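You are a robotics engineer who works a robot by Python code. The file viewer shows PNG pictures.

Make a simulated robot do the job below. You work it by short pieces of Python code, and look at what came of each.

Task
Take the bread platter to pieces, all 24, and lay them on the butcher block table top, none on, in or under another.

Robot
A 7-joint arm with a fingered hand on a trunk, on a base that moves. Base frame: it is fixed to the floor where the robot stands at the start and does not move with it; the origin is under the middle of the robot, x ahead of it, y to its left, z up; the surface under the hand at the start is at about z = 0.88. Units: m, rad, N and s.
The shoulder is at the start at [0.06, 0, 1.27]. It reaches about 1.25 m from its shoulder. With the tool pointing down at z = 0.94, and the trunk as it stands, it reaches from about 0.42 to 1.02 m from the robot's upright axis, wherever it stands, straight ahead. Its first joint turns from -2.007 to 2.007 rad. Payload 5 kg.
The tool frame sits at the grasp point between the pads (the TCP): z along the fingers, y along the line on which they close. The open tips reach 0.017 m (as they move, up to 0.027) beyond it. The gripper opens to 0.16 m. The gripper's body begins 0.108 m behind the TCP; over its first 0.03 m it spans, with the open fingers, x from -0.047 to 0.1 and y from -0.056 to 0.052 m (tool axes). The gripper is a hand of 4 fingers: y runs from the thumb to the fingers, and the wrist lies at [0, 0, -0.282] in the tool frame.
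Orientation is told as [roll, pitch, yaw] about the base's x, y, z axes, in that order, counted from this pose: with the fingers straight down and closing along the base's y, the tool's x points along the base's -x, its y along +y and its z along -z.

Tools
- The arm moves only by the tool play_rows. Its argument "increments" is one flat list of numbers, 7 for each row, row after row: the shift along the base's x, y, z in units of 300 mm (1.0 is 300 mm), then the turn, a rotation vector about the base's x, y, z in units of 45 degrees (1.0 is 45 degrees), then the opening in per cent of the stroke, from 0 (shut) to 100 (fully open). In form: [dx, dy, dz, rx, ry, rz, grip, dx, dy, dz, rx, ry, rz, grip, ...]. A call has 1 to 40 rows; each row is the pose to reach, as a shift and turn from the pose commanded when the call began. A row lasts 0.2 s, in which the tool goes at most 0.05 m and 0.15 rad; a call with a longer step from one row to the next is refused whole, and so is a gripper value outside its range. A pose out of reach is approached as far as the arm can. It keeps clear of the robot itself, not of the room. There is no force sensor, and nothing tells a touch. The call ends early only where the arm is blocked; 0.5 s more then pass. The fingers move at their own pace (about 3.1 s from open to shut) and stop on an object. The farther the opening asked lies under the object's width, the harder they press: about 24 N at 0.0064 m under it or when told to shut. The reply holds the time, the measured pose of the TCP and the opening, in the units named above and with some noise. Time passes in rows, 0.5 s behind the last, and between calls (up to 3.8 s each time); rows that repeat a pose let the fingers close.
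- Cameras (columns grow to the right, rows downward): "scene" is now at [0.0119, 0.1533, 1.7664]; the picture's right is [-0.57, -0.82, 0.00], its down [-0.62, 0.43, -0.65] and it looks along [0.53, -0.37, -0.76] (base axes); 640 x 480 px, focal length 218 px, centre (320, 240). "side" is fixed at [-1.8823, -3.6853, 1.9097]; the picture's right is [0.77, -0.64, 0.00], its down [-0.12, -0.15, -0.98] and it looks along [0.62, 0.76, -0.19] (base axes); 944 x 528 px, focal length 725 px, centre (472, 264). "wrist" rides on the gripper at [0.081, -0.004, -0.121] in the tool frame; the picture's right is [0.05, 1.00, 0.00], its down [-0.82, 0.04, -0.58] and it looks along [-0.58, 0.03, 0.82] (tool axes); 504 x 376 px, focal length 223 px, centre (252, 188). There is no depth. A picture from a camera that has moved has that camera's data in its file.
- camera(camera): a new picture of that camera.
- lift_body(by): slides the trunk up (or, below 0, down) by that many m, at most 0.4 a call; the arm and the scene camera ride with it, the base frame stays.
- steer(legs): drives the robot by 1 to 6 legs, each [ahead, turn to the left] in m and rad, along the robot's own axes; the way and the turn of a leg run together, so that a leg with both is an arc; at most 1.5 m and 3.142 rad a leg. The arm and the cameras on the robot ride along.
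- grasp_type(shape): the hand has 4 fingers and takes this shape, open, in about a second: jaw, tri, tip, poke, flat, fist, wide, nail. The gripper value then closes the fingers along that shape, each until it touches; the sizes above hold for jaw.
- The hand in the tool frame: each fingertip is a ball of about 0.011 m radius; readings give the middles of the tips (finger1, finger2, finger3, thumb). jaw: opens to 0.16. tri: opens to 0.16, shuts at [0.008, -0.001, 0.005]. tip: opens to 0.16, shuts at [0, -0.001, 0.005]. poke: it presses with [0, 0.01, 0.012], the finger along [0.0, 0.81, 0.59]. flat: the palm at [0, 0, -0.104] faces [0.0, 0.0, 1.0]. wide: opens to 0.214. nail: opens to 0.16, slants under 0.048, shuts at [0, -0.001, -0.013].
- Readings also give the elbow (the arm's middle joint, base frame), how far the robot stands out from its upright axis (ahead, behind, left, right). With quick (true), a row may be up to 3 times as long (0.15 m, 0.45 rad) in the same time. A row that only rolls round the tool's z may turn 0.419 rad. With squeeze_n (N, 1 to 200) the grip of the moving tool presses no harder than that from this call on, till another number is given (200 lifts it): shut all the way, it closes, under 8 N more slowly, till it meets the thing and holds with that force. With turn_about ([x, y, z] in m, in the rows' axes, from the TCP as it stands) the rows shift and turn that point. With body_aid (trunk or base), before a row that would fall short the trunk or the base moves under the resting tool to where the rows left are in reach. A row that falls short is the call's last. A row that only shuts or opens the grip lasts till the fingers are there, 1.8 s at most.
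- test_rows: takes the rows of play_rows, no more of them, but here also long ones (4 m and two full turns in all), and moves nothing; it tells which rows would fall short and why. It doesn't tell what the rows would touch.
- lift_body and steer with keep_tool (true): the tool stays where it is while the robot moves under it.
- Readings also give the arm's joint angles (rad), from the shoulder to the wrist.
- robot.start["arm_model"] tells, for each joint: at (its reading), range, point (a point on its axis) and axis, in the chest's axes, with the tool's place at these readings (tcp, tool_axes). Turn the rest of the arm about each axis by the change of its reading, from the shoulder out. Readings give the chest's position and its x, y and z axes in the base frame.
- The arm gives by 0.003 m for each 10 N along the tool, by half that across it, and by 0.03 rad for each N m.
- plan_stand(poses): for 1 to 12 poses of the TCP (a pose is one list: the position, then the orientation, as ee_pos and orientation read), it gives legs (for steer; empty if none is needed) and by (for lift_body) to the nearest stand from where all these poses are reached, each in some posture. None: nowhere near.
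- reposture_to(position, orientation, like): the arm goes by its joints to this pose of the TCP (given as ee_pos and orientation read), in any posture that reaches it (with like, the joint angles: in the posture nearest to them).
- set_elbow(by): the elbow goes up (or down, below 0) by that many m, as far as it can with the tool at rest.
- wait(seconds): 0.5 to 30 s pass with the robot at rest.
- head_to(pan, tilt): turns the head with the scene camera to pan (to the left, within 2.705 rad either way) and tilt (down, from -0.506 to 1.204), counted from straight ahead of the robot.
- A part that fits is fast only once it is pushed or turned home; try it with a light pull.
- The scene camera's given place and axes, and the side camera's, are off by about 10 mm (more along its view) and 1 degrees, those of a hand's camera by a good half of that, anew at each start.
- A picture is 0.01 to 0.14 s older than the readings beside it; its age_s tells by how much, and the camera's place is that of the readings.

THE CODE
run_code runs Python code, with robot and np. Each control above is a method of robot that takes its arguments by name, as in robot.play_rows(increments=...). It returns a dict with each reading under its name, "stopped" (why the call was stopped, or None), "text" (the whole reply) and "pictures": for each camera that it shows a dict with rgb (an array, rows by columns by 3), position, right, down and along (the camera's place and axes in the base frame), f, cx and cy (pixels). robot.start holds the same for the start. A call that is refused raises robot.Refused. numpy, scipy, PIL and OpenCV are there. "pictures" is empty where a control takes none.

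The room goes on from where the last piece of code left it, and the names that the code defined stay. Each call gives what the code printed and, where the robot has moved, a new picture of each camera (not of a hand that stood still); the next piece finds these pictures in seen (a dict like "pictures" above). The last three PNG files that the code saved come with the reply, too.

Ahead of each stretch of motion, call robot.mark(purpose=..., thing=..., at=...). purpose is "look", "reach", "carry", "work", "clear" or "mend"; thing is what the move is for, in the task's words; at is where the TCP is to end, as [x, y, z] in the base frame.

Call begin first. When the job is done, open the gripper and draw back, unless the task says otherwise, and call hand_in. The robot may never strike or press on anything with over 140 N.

Request:
begin()

```text
The code runs in /workdir/runs/start0.
time: 0.0
ee_pos: [0.7309, -0.0882, 1.2024]
orientation: [0.001, 0.001, 0.001]
opening: 0.1602
shape: jaw
fingertips: [[0.0297, 0.09, 0.0063], [0.0002, 0.0902, 0.0071], [-0.0294, 0.0899, 0.0069], [0.0007, -0.0913, 0.0042]]
joint angles: [0.26, 0.476, 0.175, 1.667, -0.093, 1.005, -1.625]
elbow: [0.3223, -0.0598, 1.6951]
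trunk travel left (down, up): [-0.625, 0.365]
robot x, y, heading: [0.0021, 0.0004, 0.002]
stands out: [0.785, 0.31, 0.35, 0.35]
chest position: [0.0007, -0.0005, 1.2694]
chest axes: [[1.0, 0.0, -0.0001], [0.0, 1.0, 0.0], [0.0001, 0.0, 1.0]]
head pan, tilt: [-0.607, 0.86]
at 0 s; pictures: scene, wrist, side
```

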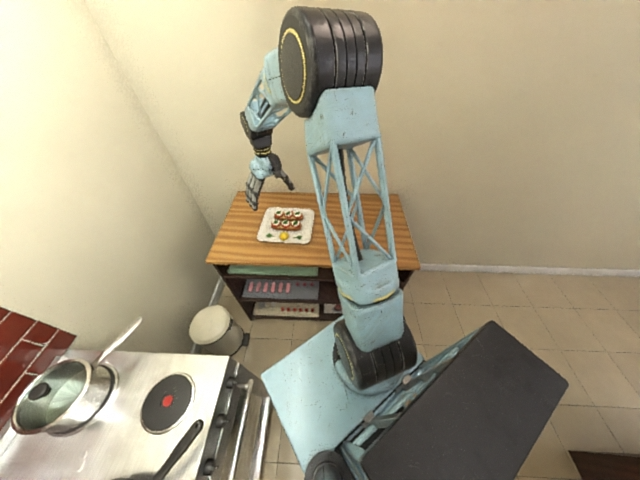

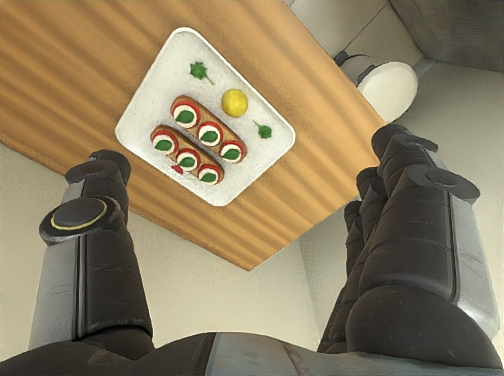

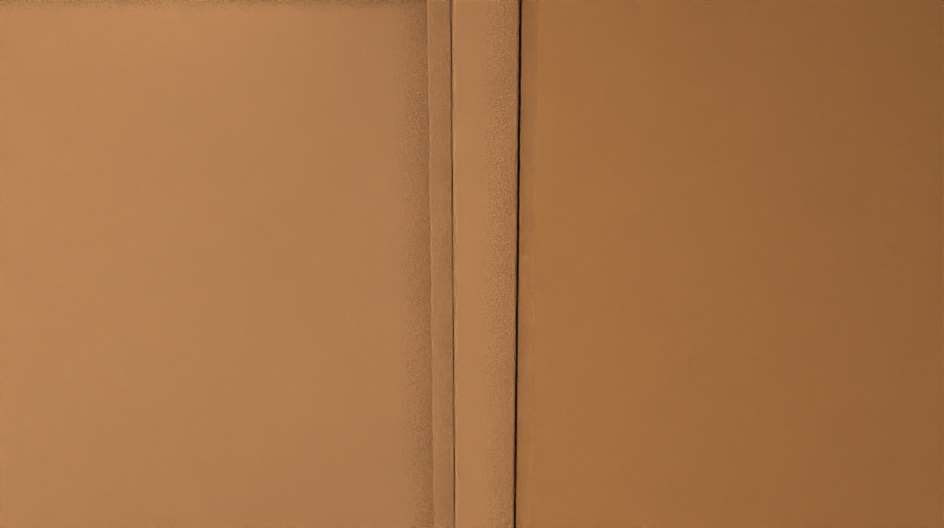

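```python
from PIL import Image
import cv2
print(robot.start.keys())
print(robot.start['arm_model'])
P=robot.start['pictures']
for k,v in P.items():
    print(k,{a:b for a,b in v.items() if a!='rgb'})
def crop(p,x0,y0,x1,y1,s,name):
    im=Image.fromarray(p['rgb'][y0:y1,x0:x1]).resize(((x1-x0)*s,(y1-y0)*s),Image.BICUBIC); im.save(name)
crop(P['wrist'],105,15,305,215,5,'a.png')
crop(P['scene'],195,170,435,290,5,'b.png')
```

```text
dict_keys(['stopped', 'text', 'time', 'ee_pos', 'orientation', 'opening', 'shape', 'fingertips', 'joint angles', 'elbow', 'trunk travel left (down, up)', 'robot x, y, heading', 'stands out', 'chest position', 'chest axes', 'head pan, tilt', 'pictures', 'arm_model'])
{'at': [0.26005, 0.47682, 0.17436, 1.66679, -0.0932, 1.00566, -1.6256], 'range': [[-1.95477, 1.95477], [-0.31416, 2.70526], [-2.56563, 2.56563], [0.03491, 2.56563], [-2.86234, 2.86234], [-2.00713, 2.00713], [-3.00197, 3.00197]], 'point': [[0.0599, 0.0, -0.0999], [0.0599, 0.0, 0.0001], [0.1263, -0.0177, 0.1331], [0.3197, -0.0614, 0.4241], [0.4669, -0.0735, 0.3815], [0.7312, -0.0879, 0.2138], [0.7312, -0.0878, 0.1438]], 'axis': [[0.0001, 0.0, -1.0], [0.2571, 0.9664, 0.0], [0.4435, -0.118, 0.8885], [0.1043, 0.9913, 0.0796], [0.8435, -0.0458, -0.5351], [0.0548, 0.9985, 0.001], [0.0006, 0.001, -1.0]], 'slides': [False, False, False, False, False, False, False], 'tcp': [0.7314, -0.0876, -0.0679], 'tool_axes': [[-1.0, 0.0001, -0.0006], [0.0001, 1.0, 0.001], [0.0006, 0.001, -1.0]]}
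scene {'position': array([0.0119, 0.1533, 1.7664]), 'right': array([-5.71e-01, -8.21e-01,  1.00e-04]), 'down': array([-0.6228,  0.4331, -0.6516]), 'along': array([ 0.5349, -0.3721, -0.7586]), 'f': 218.4, 'cx': 320.0, 'cy': 240.0, 'age_s': 0.034}
wrist {'position': array([ 0.6507, -0.0923,  1.3227]), 'right': array([-5.160e-02,  9.987e-01,  2.000e-04]), 'down': array([0.8156, 0.042 , 0.5771]), 'along': array([ 0.5763,  0.0299, -0.8167]), 'f': 222.8, 'cx': 252.0, 'cy': 188.0, 'age_s': 0.037}
side {'position': array([-1.8823, -3.6853,  1.9097]), 'right': array([ 0.772 , -0.6356,  0.    ]), 'down': array([-0.1237, -0.1503, -0.9809]), 'along': array([ 0.6235,  0.7572, -0.1947]), 'f': 725.3, 'cx': 472.0, 'cy': 264.0, 'age_s': 0.041}
at 0 s; pictures: a.png, b.png
```

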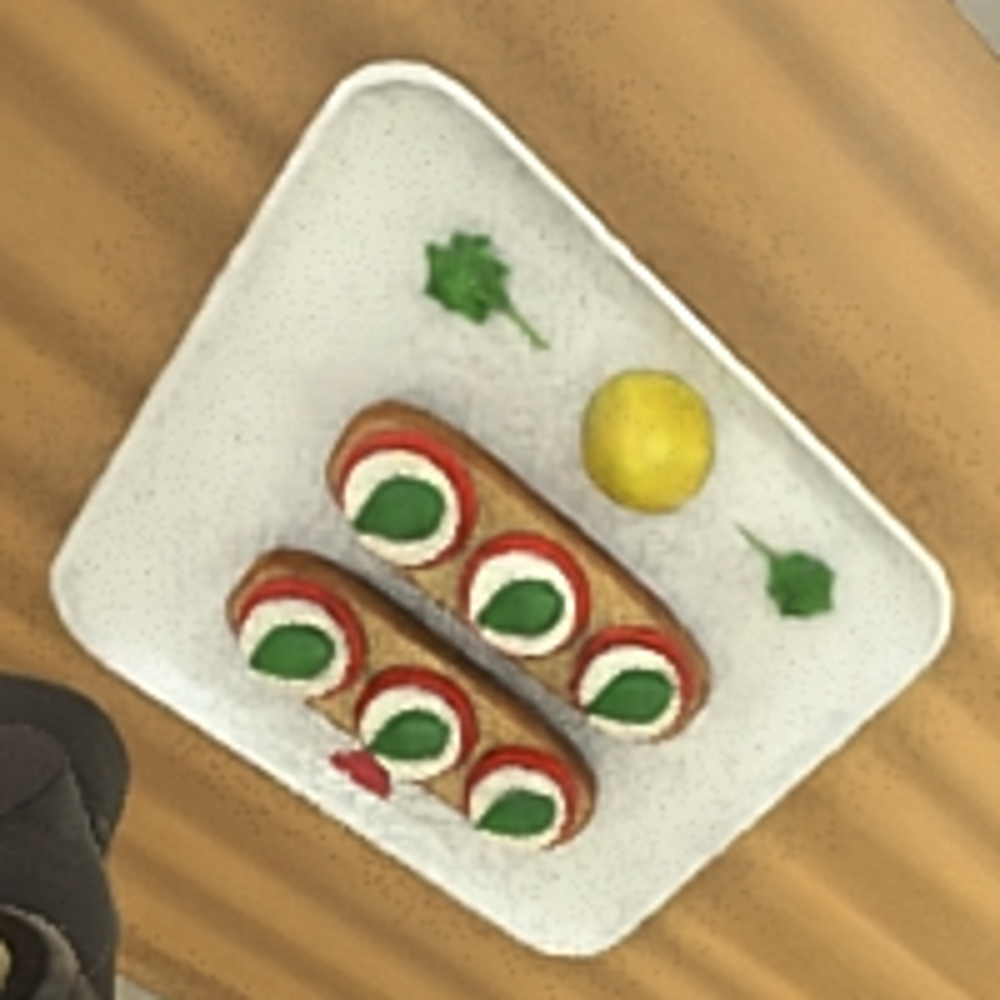

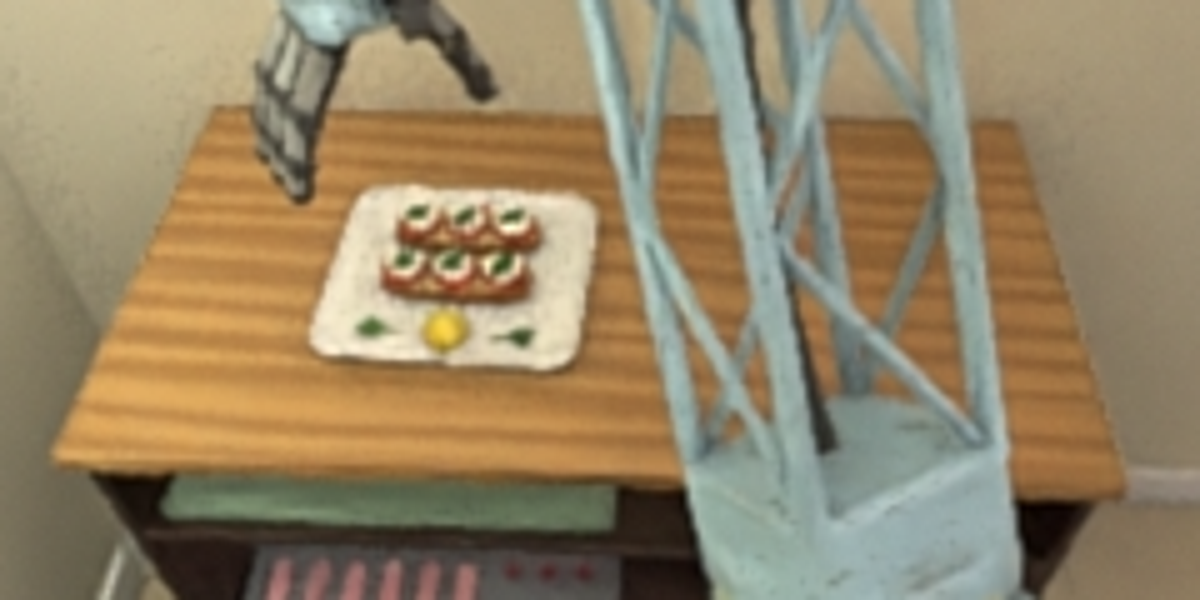

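```python
np.set_printoptions(precision=4,suppress=True,linewidth=150)
def ray(p,u,v):
    d=p['along']+p['right']*(u-p['cx'])/p['f']+p['down']*(v-p['cy'])/p['f']
    return d/np.linalg.norm(d)
def bp(p,u,v,z):
    d=ray(p,u,v); return p['position']+d*(z-p['position'][2])/d[2]
def proj(p,X):
    X=np.asarray(X,float); d=X-p['position']
    zz=d@p['along']
    return np.stack([p['cx']+p['f']*(d@p['right'])/zz,p['cy']+p['f']*(d@p['down'])/zz],-1)
def tri(obs):
    A=np.zeros((3,3));b=np.zeros(3)
    for p,u,v in obs:
        d=ray(p,u,v);M=np.eye(3)-np.outer(d,d);A+=M;b+=M@p['position']
    X=np.linalg.solve(A,b)
    return X,[np.round(proj(p,X)-[u,v],1) for p,u,v in obs]
S0=P['scene'];W0=P['wrist']
for n,(u,v) in dict(nl=(55,462),nr=(1125,495),fr=(1015,122),fl=(215,107)).items():
    print(n,bp(S0,195+u/5,170+v/5,0.88))
print('wrist fl',bp(W0,249,271,0.88),tri([(S0,195+215/5,170+107/5),(W0,249,271)]))
for n,s,w in [('lemon',(445,328),(648,440)),('parsL',(372,326),(800,585)),('parsR',(522,337),(465,277)),('b1',(405,262),(635,697)),('b2',(452,262),(525,607)),('b3',(502,264),(402,510)),('b4',(420,213),(520,812)),('b6',(512,217),(293,652))]:
    print(n,tri([(S0,195+s[0]/5,170+s[1]/5),(W0,105+w[0]/5,15+w[1]/5)]))
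def ortho(p,z,c,half,res,ang=0,name=None,grid=0.05):
    # top view: up = direction ang (from +x), left = +y
    hw,hh=(half,half) if np.isscalar(half) else half
    nw=int(2*hw/res);nh=int(2*hh/res)
    jj,ii=np.meshgrid(np.arange(nw),np.arange(nh))
    a=hh-(ii+.5)*res; b=hw-(jj+.5)*res
    X=np.stack([c[0]+a*np.cos(ang)-b*np.sin(ang),c[1]+a*np.sin(ang)+b*np.cos(ang),np.full(a.shape,z)],-1)
    uv=proj(p,X).astype(np.float32)
    im=cv2.remap(p['rgb'],uv[...,0]-.5,uv[...,1]-.5,cv2.INTER_CUBIC)
    if name: Image.fromarray(im).save(name)
    return im
r=robot.camera(camera='wrist'); print(r.keys()); print(r['text'])
ortho(W0,0.89,(0.8,-0.22),0.25,0.0005,-0.61,'a.png')
```

```text
nl [0.8377 0.2616 0.88  ]
nr [ 0.212 -0.571  0.88 ]
fr [ 0.6683 -0.9228  0.88  ]
fl [ 1.2944 -0.0781  0.88  ]
wrist fl [ 1.2988 -0.0687  0.88  ] (array([ 1.2516, -0.0703,  0.9109]), [array([-0.1, -0.2]), array([ 0. , -0.4])])
lemon (array([ 0.7563, -0.1243,  0.9049]), [array([-1.3,  0.1]), array([-3.4, -1.8])])
parsL (array([ 0.8076, -0.064 ,  0.9021]), [array([-1.3, -0.2]), array([-2.7, -2.2])])
parsR (array([ 0.7102, -0.1901,  0.8883]), [array([-1.3,  0.5]), array([-4.2, -1.4])])
b1 (array([ 0.8454, -0.127 ,  0.9305]), [array([-1.3, -0.1]), array([-3.1, -2. ])])
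b2 (array([ 0.8108, -0.1671,  0.9338]), [array([-1.2,  0.2]), array([-3.4, -1.4])])
b3 (array([ 0.7796, -0.2104,  0.9296]), [array([-1.3,  0.5]), array([-4.3, -1.1])])
b4 (array([ 0.8952, -0.1732,  0.94  ]), [array([-1.3,  0. ]), array([-3.2, -1.7])])
b6 (array([ 0.8383, -0.259 ,  0.9276]), [array([-1.1,  0.6]), array([-3.8, -0.3])])
dict_keys(['stopped', 'text', 'taken', 'pictures'])
taken
at 0 s; pictures: a.png
```

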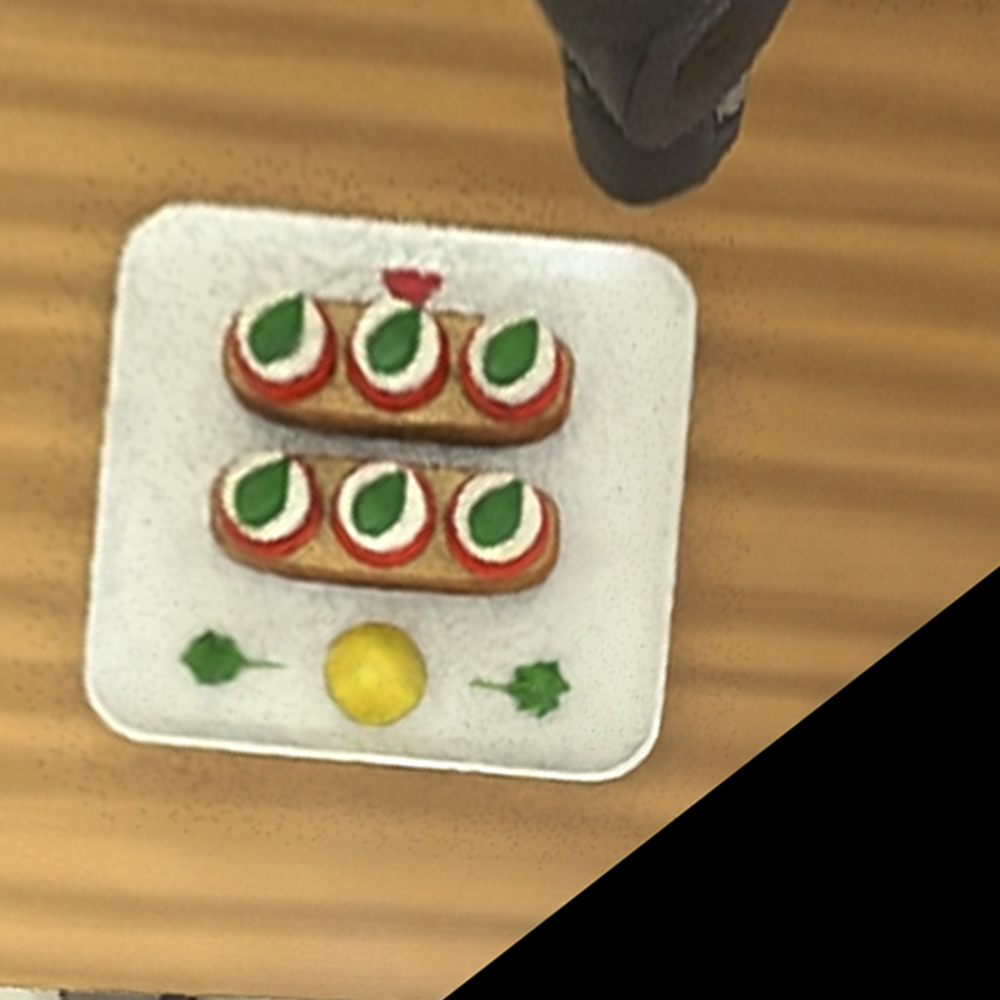

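```python
from scipy.spatial.transform import Rotation as Rot
LOG=[]
robot.mark(purpose="reach",thing="basil leaf",at=[0.78,-0.21,0.93])
r=robot.grasp_type(shape='nail'); print(r['text'])
W1=robot.camera(camera='wrist')['pictures']['wrist']
crop(W1,0,0,504,376,2,'a.png')
print({a:b for a,b in W1.items() if a!='rgb'})
```

```text
time: 0.9
ee_pos: [0.7309, -0.0882, 1.2024]
orientation: [0.001, 0.001, 0.001]
opening: 0.1602
shape: nail
fingertips: [[0.0293, 0.1234, -0.0139], [0.0002, 0.0902, 0.0071], [-0.0308, 0.1231, -0.0134], [-0.0006, -0.0934, 0.0045]]
joint angles: [0.26, 0.476, 0.175, 1.667, -0.093, 1.005, -1.625]
elbow: [0.3223, -0.0598, 1.6951]
trunk travel left (down, up): [-0.625, 0.365]
robot x, y, heading: [0.0021, 0.0004, 0.002]
stands out: [0.785, 0.31, 0.35, 0.35]
chest position: [0.0007, -0.0005, 1.2694]
chest axes: [[1.0, 0.0, -0.0001], [0.0, 1.0, 0.0], [0.0001, 0.0, 1.0]]
head pan, tilt: [-0.607, 0.86]
{'position': array([ 0.6508, -0.0923,  1.3227]), 'right': array([-0.0516,  0.9987,  0.0004]), 'down': array([0.8156, 0.0419, 0.5771]), 'along': array([ 0.5763,  0.0301, -0.8167]), 'f': 222.8, 'cx': 252.0, 'cy': 188.0, 'age_s': 0.038}
at 1 s; pictures: scene, wrist, side, a.png
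```

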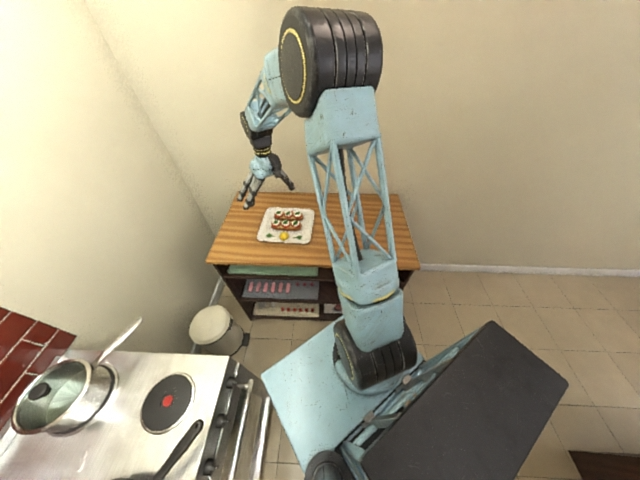

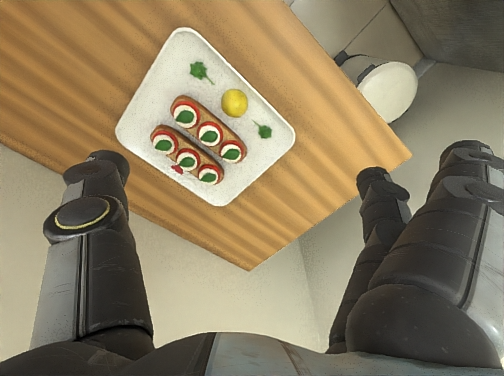

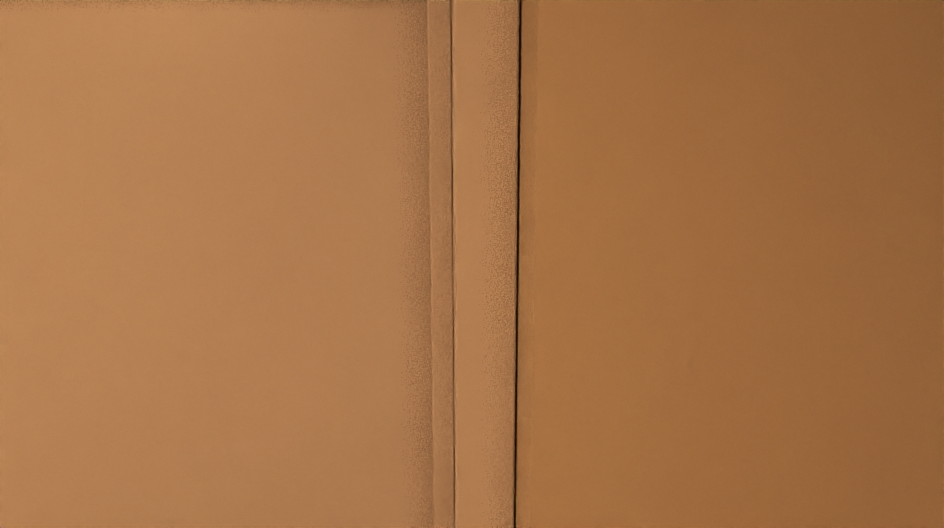

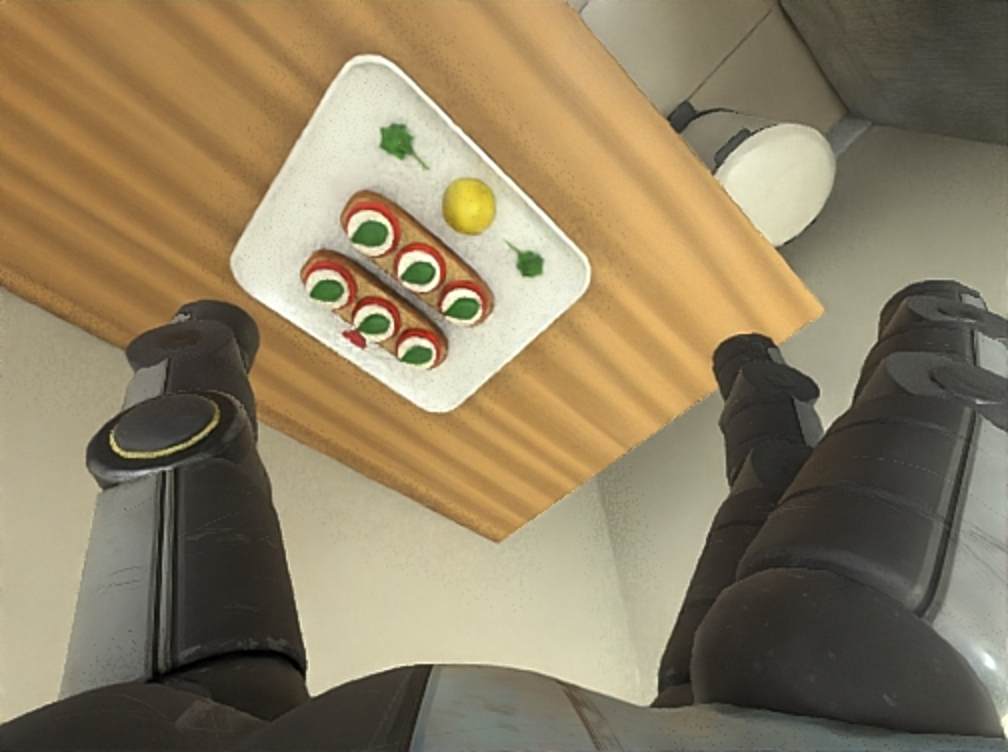

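```python
R0=np.diag([-1.,1,-1])
def Rof(o): return Rot.from_euler('xyz',o).as_matrix()@R0
CMD=dict(p=np.array(r['ee_pos']),R=Rot.from_euler('xyz',[0,0,0]),g=100.)
LAST=r
def G(w): return float(np.clip(w/0.16*100,0,100))
def yawR(y,tilt=0.,pitch=0.):
    # tilt about the (unyawed) x axis, pitch about y, then yaw ; degrees
    return Rot.from_euler('xyz',np.radians([tilt,pitch,y]))
def play(rows,**kw):
    global LAST
    inc=[]
    for p,R,g in rows:
        inc+=list((np.asarray(p)-CMD['p'])/0.3)+list((R*CMD['R'].inv()).as_rotvec()/(np.pi/4))+[g]
    r=robot.play_rows(increments=[float(x) for x in inc],**kw)
    CMD.update(p=np.array(rows[-1][0],float),R=rows[-1][1],g=rows[-1][2])
    LAST=r; LOG.append({k:v for k,v in r.items() if k!='pictures'})
    if r['stopped']: print('STOPPED',r['stopped'],r['text'])
    return r
def show(r=None):
    r=r or LAST
    print('t',r['time'],'pos',r['ee_pos'],'err',np.round((np.array(r['ee_pos'])-CMD['p'])*1000,1),'ori',np.round(np.degrees(r['orientation']),1),'open',r['opening'],'f2',r['fingertips'][1],'th',r['fingertips'][3])
def line(p1,R1=None,g1=None,step=0.04,astep=0.13,start=None,ease=True,n=None):
    p0,Ra,g0=start or (CMD['p'],CMD['R'],CMD['g'])
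    p1=np.asarray(p1,float);R1=Ra if R1 is None else R1;g1=g0 if g1 is None else g1
    rv=(R1*Ra.inv()).as_rotvec()
    k=max(np.linalg.norm(p1-p0)/step,np.linalg.norm(rv)/astep)
    n=n or max(1,int(np.ceil(k*(1.15 if ease else 1)-1e-6)))
    t=np.arange(1,n+1)/n
    if ease: t=t-0.15*np.sin(2*np.pi*t)/(2*np.pi)
    return [(p0+(p1-p0)*s,Rot.from_rotvec(rv*s)*Ra,g0+(g1-g0)*s) for s in t]
VIEWS=[]
def snap(n=1):
    ps=[robot.camera(camera='wrist')['pictures']['wrist'] for i in range(n)]
    p=dict(ps[0]); p['rgb']=np.mean([q['rgb'] for q in ps],0).round().astype(np.uint8)
    for k in('position','right','down','along'): p[k]=np.mean([q[k] for q in ps],0)
    p['ee']=np.array(LAST['ee_pos']);p['ori']=np.array(LAST['orientation']);p['tips']=np.array(LAST['fingertips']);p['open']=LAST['opening']
    VIEWS.append(p); return p
V0=snap(3)
robot.mark(purpose="reach",thing="basil leaf",at=[0.78,-0.21,0.93])
r=play(line([0.783,-0.205,1.05],yawR(-65),G(0.04))); print(r['text'])
V1=snap(3); crop(V1,0,0,504,376,2,'a.png')
```

```text
time: 3.6
ee_pos: [0.7835, -0.2048, 1.0489]
orientation: [-0.004, 0.002, -1.134]
opening: 0.0498
shape: nail
fingertips: [[0.0301, 0.1215, -0.011], [0.0003, 0.031, -0.0116], [-0.0303, 0.1209, -0.0104], [-0.0006, -0.035, -0.0126]]
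joint angles: [0.209, 0.766, -0.096, 1.522, 0.087, 0.86, -0.775]
elbow: [0.428, -0.082, 1.6012]
joints allow a turn about the tool's z of: [4.363, -2.967]
trunk travel left (down, up): [-0.625, 0.365]
robot x, y, heading: [0.0021, 0.0004, 0.002]
stands out: [0.924, 0.31, 0.35, 0.35]
chest position: [0.0006, -0.0006, 1.2694]
chest axes: [[1.0, 0.0, 0.0], [0.0, 1.0, 0.0001], [0.0, -0.0001, 1.0]]
head pan, tilt: [-0.607, 0.86]
at 4 s; pictures: scene, wrist, side, a.png
```

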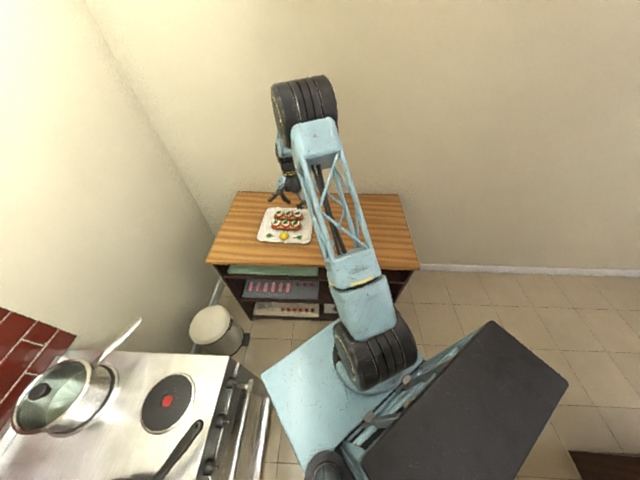

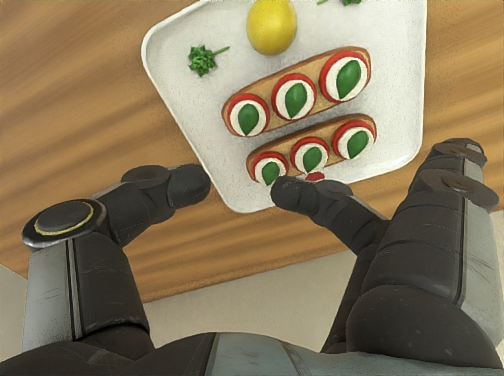

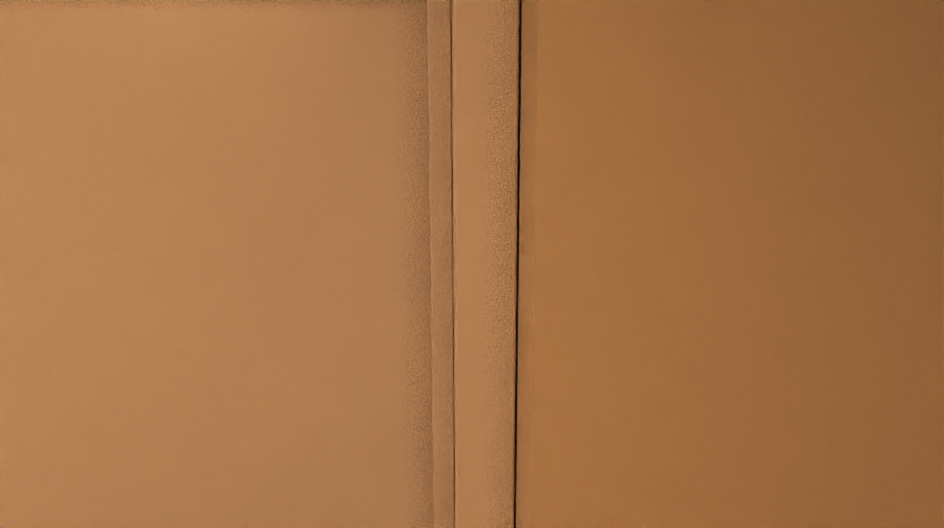

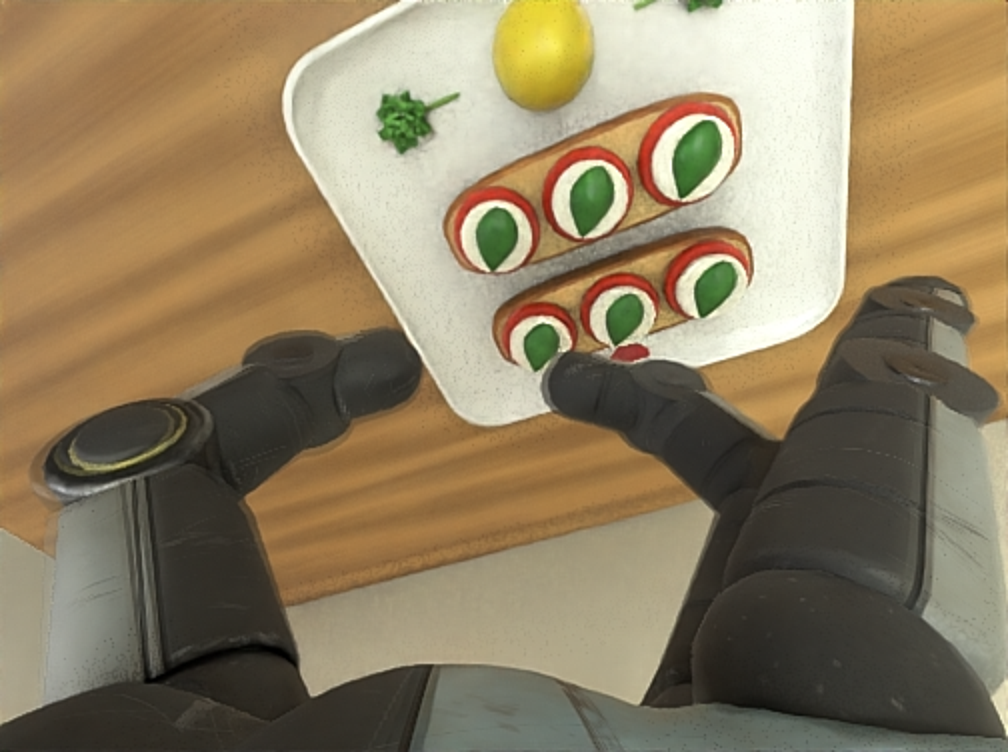

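```python
from scipy import ndimage as ndi
VIEWS.pop()
V1=snap(4)
crop(V1,130,0,430,230,4,'a.png')
def greens(p,minA=15):
    im=cv2.resize(p['rgb'],None,fx=4,fy=4,interpolation=cv2.INTER_CUBIC).astype(float)
    R_,G_,B_=im[...,0],im[...,1],im[...,2]
    m=(G_-R_>12)&(G_-B_>20)
    m=ndi.binary_fill_holes(m)
    lab,n=ndi.label(m);out=[]
    for i in range(1,n+1):
        ys,xs=np.nonzero(lab==i)
        if len(xs)>minA*16: out.append(((xs.mean()+.5)/4,(ys.mean()+.5)/4,len(xs)/16))
    return out
for V in (V0,V1):
    print(V['position'],V['right'],V['down'],V['along'])
    for g in greens(V): print(np.round(g,1),bp(V,g[0],g[1],0.93))
crop(V1,110,140,350,240,5,'b.png')
```

```text
[ 0.6508 -0.0923  1.3227] [-0.0516  0.9987  0.0004] [0.8156 0.0419 0.5771] [ 0.5763  0.0301 -0.8167]
[198.9  70.8 262.8] [ 0.7068 -0.1729  0.93  ]
[185.6 116.9 181.8] [ 0.7808 -0.2025  0.93  ]
[265.  131.8 169. ] [ 0.8008 -0.0606  0.93  ]
[209.8 136.6 151.4] [ 0.8153 -0.162   0.93  ]
[163.7 145.5 145.4] [ 0.8376 -0.2507  0.93  ]
[231.9 154.3 143.7] [ 0.8497 -0.1212  0.93  ]
[187.3 162.3 126.2] [ 0.8717 -0.2099  0.93  ]
[208.8 178.  114.4] [ 0.9069 -0.1694  0.93  ]
[ 0.7458 -0.1329  1.169 ] [ 0.8823  0.4708 -0.0015] [ 0.3854 -0.7204  0.5767] [ 0.2703 -0.5094 -0.817 ]
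[321.2   2.   35.8] [ 0.7867 -0.0891  0.93  ]
[351.6   2.5  83. ] [ 0.8091 -0.0775  0.93  ]
[203.1  59.1 686. ] [ 0.7154 -0.1736  0.93  ]
[348.2  78.1 675.7] [ 0.8458 -0.1222  0.93  ]
[295.6  99.3 570.2] [ 0.8119 -0.1627  0.93  ]
[248.  118.2 483.2] [ 0.7778 -0.2029  0.93  ]
[357.5 143.6 428.1] [ 0.9024 -0.1696  0.93  ]
[312.  158.6 343.2] [ 0.8681 -0.2098  0.93  ]
[270.4 172.7 301.9] [ 0.8341 -0.2504  0.93  ]
at 4 s; pictures: a.png, b.png
```

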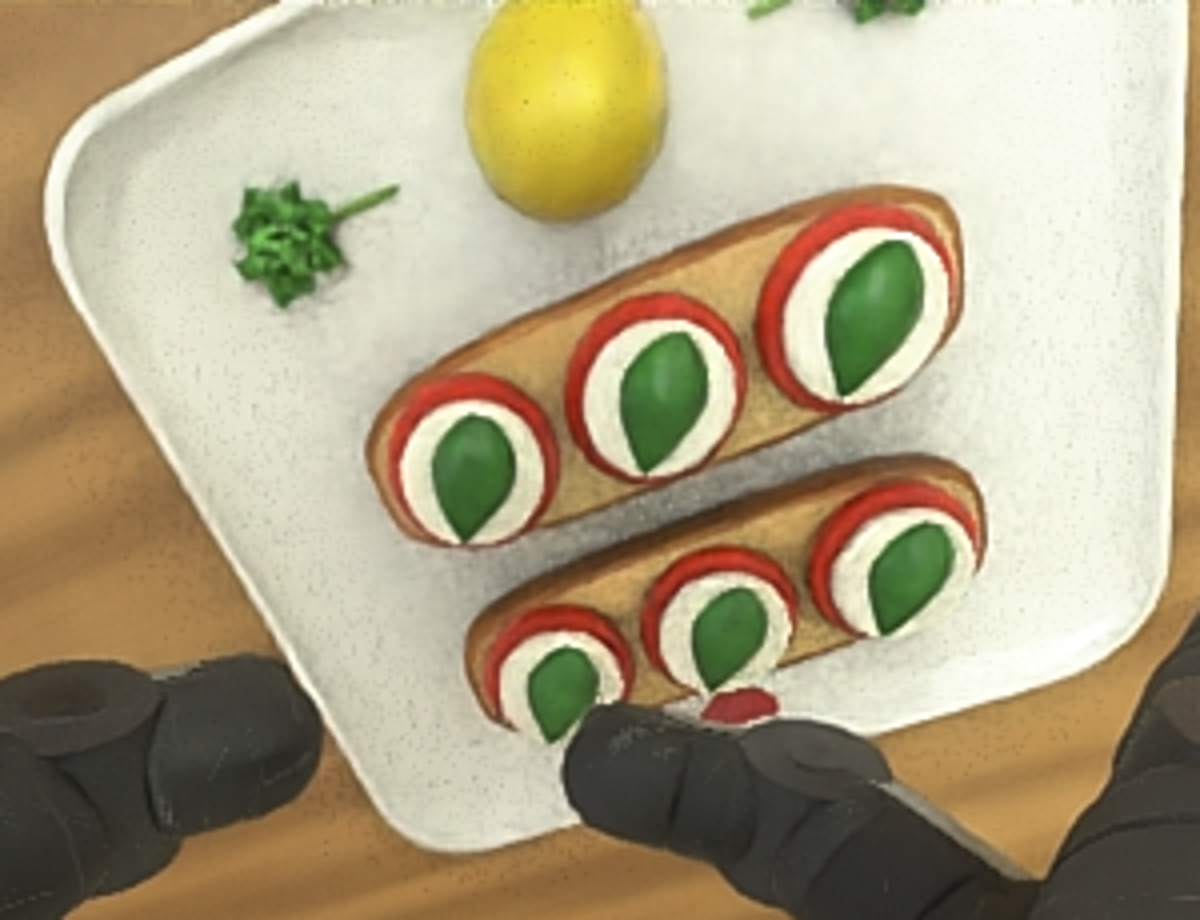

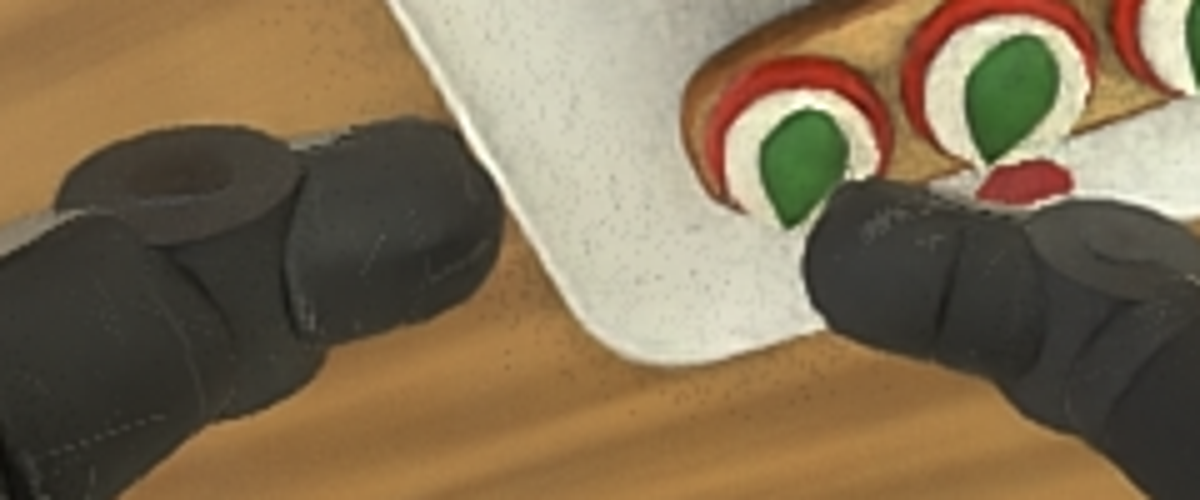

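```python
r=play(line([0.779,-0.203,0.975],yawR(-65),G(0.034))); show(); print(r['fingertips'])
V2=snap(4); crop(V2,100,0,420,240,4,'a.png')
for g in greens(V2): print(np.round(g,1),bp(V2,g[0],g[1],0.93))
def toolR(o): return Rof(o)
for V in (V0,V1,V2):
    Rt=Rof(V['ori']); print(Rt.T@(V['position']-V['ee']),Rt.T@V['right'],Rt.T@V['down'],Rt.T@V['along'])
    print(proj(V,V['ee']+V['tips']@Rt.T))
```

```text
t 4.9 pos [0.7799, -0.2022, 0.9761] err [0.9 0.8 1.1] ori [ -0.1   0.  -64.9] open 0.0346 f2 [0.0003, 0.0276, -0.0121] th [-0.0004, -0.0308, -0.0145]
[[0.0307, 0.12, -0.0108], [0.0003, 0.0276, -0.0121], [-0.0299, 0.12, -0.011], [-0.0004, -0.0308, -0.0145]]
[ 190.3   71.3 1117.6] [ 0.7151 -0.1708  0.93  ]
[ 386.6   99.2 1227.5] [ 0.844  -0.1218  0.93  ]
[313.5 125.5 971.6] [ 0.81   -0.1618  0.93  ]
[249.5 148.9 770.7] [ 0.7761 -0.202   0.93  ]
[390.9 179.9 645.7] [ 0.9008 -0.1692  0.93  ]
[276.5 214.  333.3] [ 0.8326 -0.2518  0.93  ]
[ 0.0802 -0.0039 -0.1202] [0.0506 0.9988 0.0006] [-0.8151  0.0417 -0.5779] [-0.5771  0.0287  0.8162]
[[483.7461 160.7936]
 [383.2506 181.5381]
 [426.452  236.9767]
 [109.3477 172.8387]]
[ 0.0813 -0.0042 -0.1199] [ 0.0533  0.9986 -0.0024] [-0.8146  0.0421 -0.5785] [-0.5776  0.0327  0.8157]
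[[474.8096 158.9627]
 [302.0033 195.9065]
 [419.5304 234.3645]
 [193.1443 193.6049]]
[ 0.0806 -0.0052 -0.1198] [0.0523 0.9986 0.0012] [-0.8143  0.0433 -0.5788] [-0.5781  0.0292  0.8154]
[[476.8256 156.7822]
 [299.1868 195.4133]
 [422.1391 234.2728]
 [201.8108 194.6362]]
at 5 s; pictures: scene, wrist, side, a.png
```

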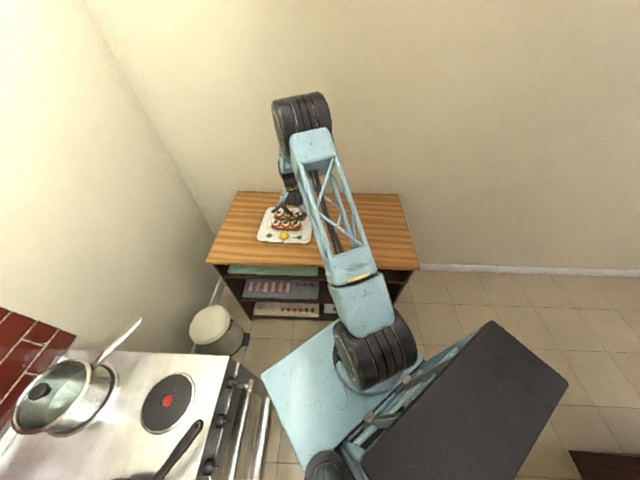

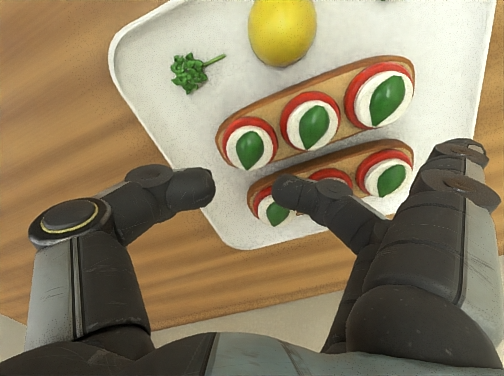

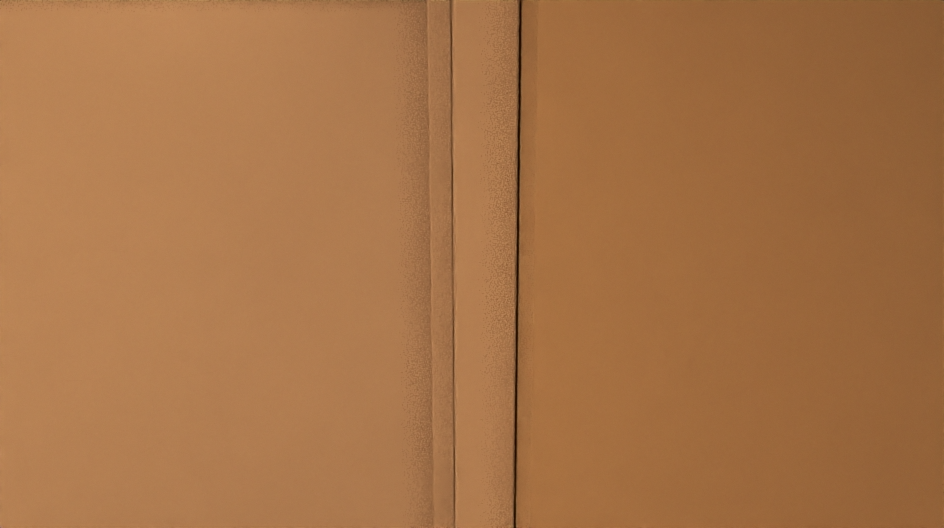

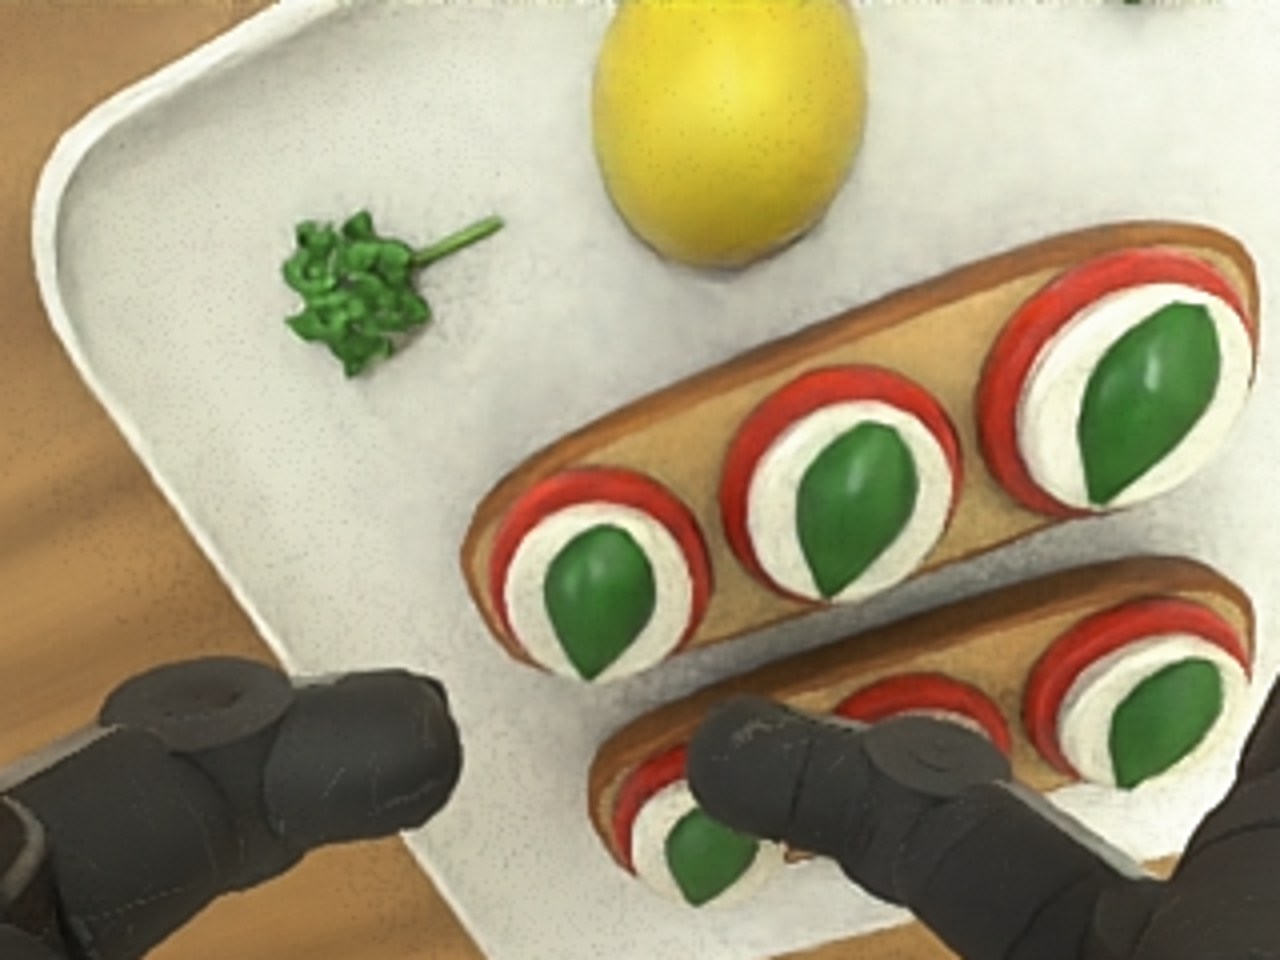

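```python
from scipy.optimize import least_squares
CAM_T=np.array([0.0806,-0.0042,-0.1200])
CAM_R=np.array([[0.0506,0.9988,0.0006],[-0.8151,0.0417,-0.5779],[-0.5771,0.0287,0.8162]]) # rows right,down,along in tool
def corr(p,x):
    A=np.array([p['right'],p['down'],p['along']])
    q=dict(p); q['position']=p['position']+x[:3]@A
    B=Rot.from_rotvec(x[3:6]).as_matrix().T@A
    q['right'],q['down'],q['along']=B
    return q
def toolcam(x): return corr(dict(position=CAM_T,right=CAM_R[0],down=CAM_R[1],along=CAM_R[2],f=222.8,cx=252.,cy=188.),x)
OBS={ # name: list of (view,u,v)
'l3':[(0,185.6,116.9),(1,248.0,118.2),(2,249.5,148.9)],
'l2':[(0,209.8,136.6),(1,295.6,99.3),(2,313.5,125.5)],
'l1':[(0,231.9,154.3),(1,348.2,78.1),(2,386.6,99.2)],
'l4':[(0,208.8,178.0),(1,357.5,143.6),(2,390.9,179.9)],
'l5':[(0,187.3,162.3),(1,312.0,158.6)],
'l6':[(0,163.7,145.5),(1,270.4,172.7)],
'pR':[(0,198.9,70.8),(1,203.1,59.1),(2,190.3,71.3)],
'pRstem':[(0,105+547/5,15+347/5),(1,130+398/4,189/4),(2,100+501/4,221/4)],
't3':[(0,105+353/5,15+524/5),(1,130+466/4,543/4),(2,100+591/4,682/4)],
't2':[(0,105+477/5,15+620/5),(1,130+646/4,475/4),(2,100+827/4,600/4)],
't1':[(0,105+587/5,15+711/5),(1,130+843/4,398/4),(2,100+1098/4,506/4)],
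't4':[(0,105+475/5,15+825/5),(1,130+882/4,637/4),(2,100+1124/4,789/4)],
't6':[(0,105+248/5,15+660/5),(1,130+553/4,743/4),(2,100+697/4,906/4)],
}
VV=[V0,V1,V2]
TIPS=[([0.0,0.0276,-0.0121],290.0,191.5),([0.0,-0.0308,-0.0140],196.5,187.5)]
def BA(OBS,VV,TIPS,x0=np.zeros(6)):
    names=list(OBS); X0=np.array([tri([(VV[i],u,v) for i,u,v in OBS[n]])[0] for n in names])
    nv=len(VV)
    def res(z):
        x=z[:6];X=z[6:6+3*len(names)].reshape(-1,3);dv=z[6+3*len(names):].reshape(-1,6)
        C=[corr(v,x+d) for v,d in zip(VV,dv)];o=[]
        for n,Xi in zip(names,X):
            for i,u,v in OBS[n]: o+=list((proj(C[i],Xi)-[u,v])/0.5)
        tc=toolcam(x)
        for T,u,v in TIPS: o+=list((proj(tc,T)-[u,v])/1.2)
        o+=list(x[:3]/0.005)+list(x[3:]/0.01)
        o+=list((dv/np.array([.0004]*3+[.001]*3)).ravel())
        return np.array(o)
    s=least_squares(res,np.r_[x0,X0.ravel(),np.zeros(6*nv)],x_scale=0.001)
    cov=np.linalg.inv(s.jac.T@s.jac); sd=np.sqrt(np.diag(cov))
    return s.x[:6],dict(zip(names,s.x[6:6+3*len(names)].reshape(-1,3))),s,sd
XC,PTS,s,sd=BA(OBS,VV,TIPS)
print(XC,sd[:9],np.sqrt(np.mean(s.fun**2)))
for k,v in PTS.items(): print(k,v)
print([proj(toolcam(XC),T)-[u,v] for T,u,v in TIPS])
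C2=corr(V2,XC)
ortho(C2,0.928,(0.81,-0.18),0.1,0.0002,np.radians(-65),'a.png');
```

```text
[ 0.0038  0.0042 -0.004   0.0085 -0.0017 -0.0089] [0.001  0.0008 0.0019 0.0043 0.0056 0.0067 0.001  0.0017 0.0041] 0.4728089168138069
l3 [ 0.7798 -0.2016  0.9317]
l2 [ 0.8151 -0.161   0.9287]
l1 [ 0.8492 -0.1194  0.9299]
l4 [ 0.9067 -0.1673  0.9303]
l5 [ 0.8661 -0.2049  0.942 ]
l6 [ 0.8365 -0.2483  0.9341]
pR [ 0.7108 -0.1794  0.8929]
pRstem [ 0.7316 -0.1552  0.8898]
t3 [ 0.788  -0.2207  0.9309]
t2 [ 0.8223 -0.1799  0.9301]
t1 [ 0.8559 -0.1384  0.9312]
t4 [ 0.9131 -0.186   0.9311]
t6 [ 0.8456 -0.2693  0.9291]
[array([ 0.6334, -0.4482]), array([-0.2911,  0.543 ])]
at 5 s; pictures: a.png
```

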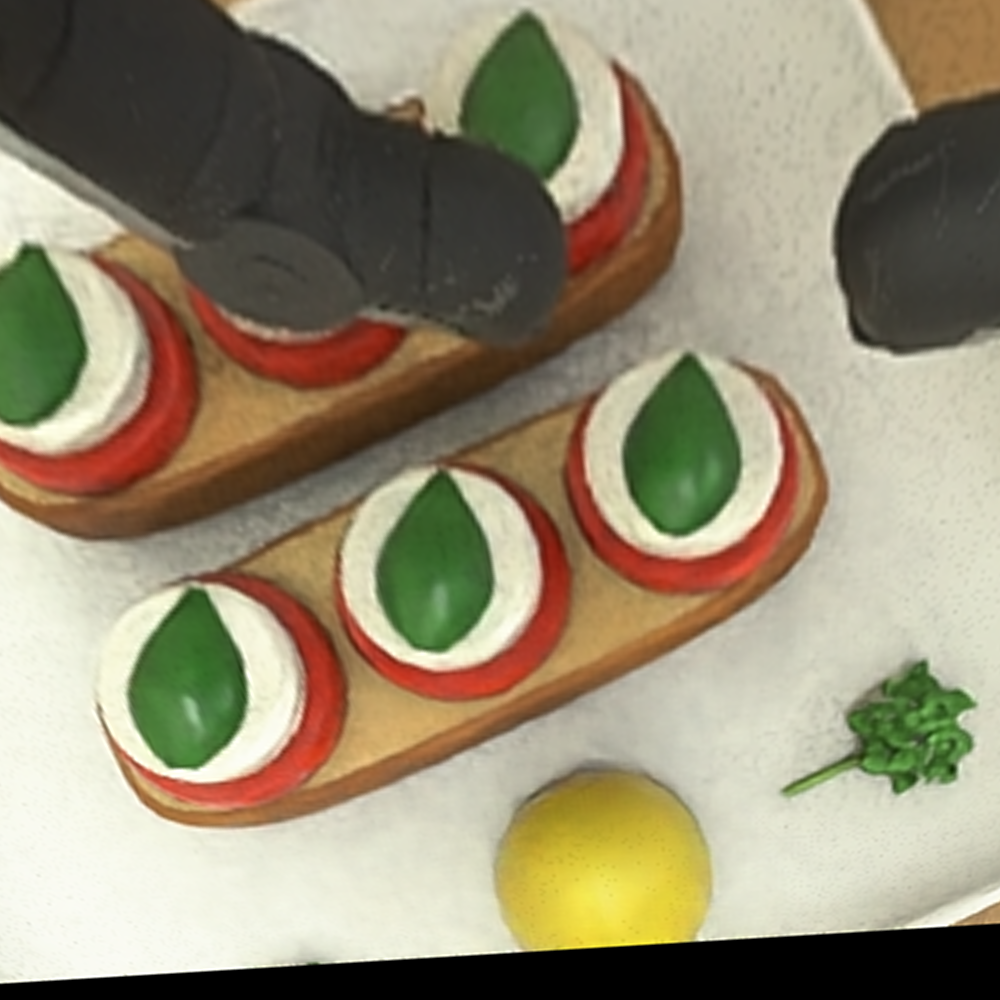

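```python
TC=toolcam(XC)
for nm,(u,v) in dict(th=(210.5,170.5),f=(283.7,174.2)).items():
    d=ray(TC,u,v)
    for x in (0.004,0.006,0.008): print(nm,TC['position']+d*(x-TC['position'][0])/d[0])
im=V2['rgb'][155:225,170:320].astype(float); im=(np.clip(im/130,0,1)**0.7*255).astype(np.uint8)
Image.fromarray(im).resize((1200,560),Image.BICUBIC).save('a.png')
C0=corr(V0,XC);C1=corr(V1,XC)
for n in ['l1','l2','l3','l4','l5','l6']:
    print(n,[bp([C0,C1,C2][i],u,v,0.930)[:2] for i,u,v in OBS[n]])
print('corners',bp(C0,249,271,0.88),bp(C0,412,156,0.88))
```

```text
th [ 0.004  -0.0243  0.0011]
th [ 0.006  -0.0237 -0.0023]
th [ 0.008  -0.023  -0.0056]
f [0.004  0.0242 0.0013]
f [ 0.006   0.0235 -0.0021]
f [ 0.008   0.0229 -0.0054]
l1 [array([ 0.8495, -0.1191]), array([ 0.8492, -0.1195]), array([ 0.849 , -0.1193])]
l2 [array([ 0.8154, -0.1608]), array([ 0.8149, -0.161 ]), array([ 0.8143, -0.1606])]
l3 [array([ 0.7809, -0.2021]), array([ 0.7804, -0.2022]), array([ 0.7798, -0.2023])]
l4 [array([ 0.9078, -0.1675]), array([ 0.9067, -0.1672]), array([ 0.9069, -0.1674])]
l5 [array([ 0.8728, -0.2089]), array([ 0.8721, -0.2084])]
l6 [array([ 0.8388, -0.2505]), array([ 0.8379, -0.25  ])]
corners [ 1.2962 -0.0638  0.88  ] [0.8542 0.2758 0.88  ]
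at 5 s; pictures: a.png
```

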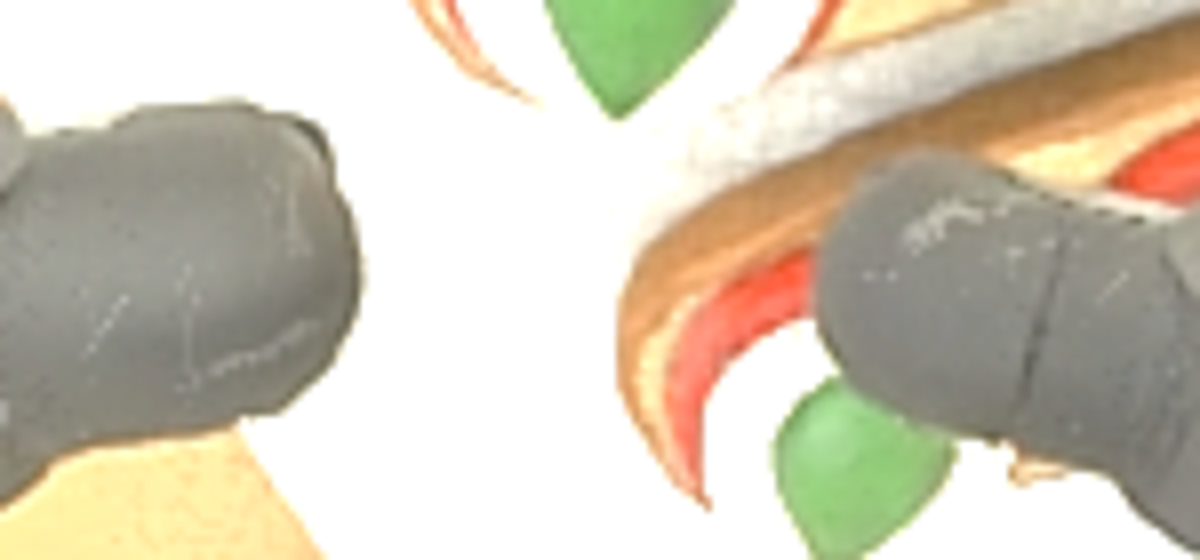

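```python
def cs(n=3):
    return corr(snap(n),XC)
def look(C,z,c,half=0.05,ang=None,name='a.png',marks=(),res=None,circles=()):
    ang=np.radians(ang) if ang is not None else CMD['R'].as_euler('xyz')[2]
    res=res or 2*half/900
    im=ortho(C,z,c,half,res,ang).copy()
    def topx(X):
        d=np.asarray(X[:2])-np.asarray(c[:2]); a=d@[np.cos(ang),np.sin(ang)]; b=d@[-np.sin(ang),np.cos(ang)]
        return int(round((half-b)/res)),int(round((half-a)/res))
    for m in marks: cv2.drawMarker(im,topx(m),(0,0,255),cv2.MARKER_CROSS,24,1)
    for m,rr in circles: cv2.circle(im,topx(m),int(rr/res),(0,255,255),1)
    Image.fromarray(im).save(name); return im
robot.mark(purpose="reach",thing="basil leaf",at=[0.8145,-0.1605,0.928])
r=play(line([0.8140,-0.1605,0.940],yawR(-65),G(0.022),step=0.025)); show()
C=cs(); look(C,0.929,(0.8145,-0.1605),marks=[LAST['ee_pos']])
for g in greens(C): print(np.round(g,1),bp(C,g[0],g[1],0.93))
crop(C,150,110,350,250,5,'b.png')
```

```text
t 6.2 pos [0.8137, -0.1609, 0.9391] err [-0.3 -0.4 -0.9] ori [ -0.2   0.  -64.9] open 0.021 f2 [0.0002, 0.0196, -0.0126] th [0.0002, -0.0245, -0.014]
[ 324.8   17.3 1614.2] [ 0.8073 -0.0668  0.93  ]
[ 117.3  109.1 1249. ] [ 0.7262 -0.1602  0.93  ]
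[ 324.4  145.6 1280.4] [ 0.8495 -0.1195  0.93  ]
[247.8 171.5 963. ] [ 0.8149 -0.1609  0.93  ]
[280.4 240.2 495. ] [ 0.8728 -0.2092  0.93  ]
[225.1 254.4 401.3] [ 0.8381 -0.2506  0.93  ]
at 6 s; pictures: scene, wrist, side, a.png, b.png
```

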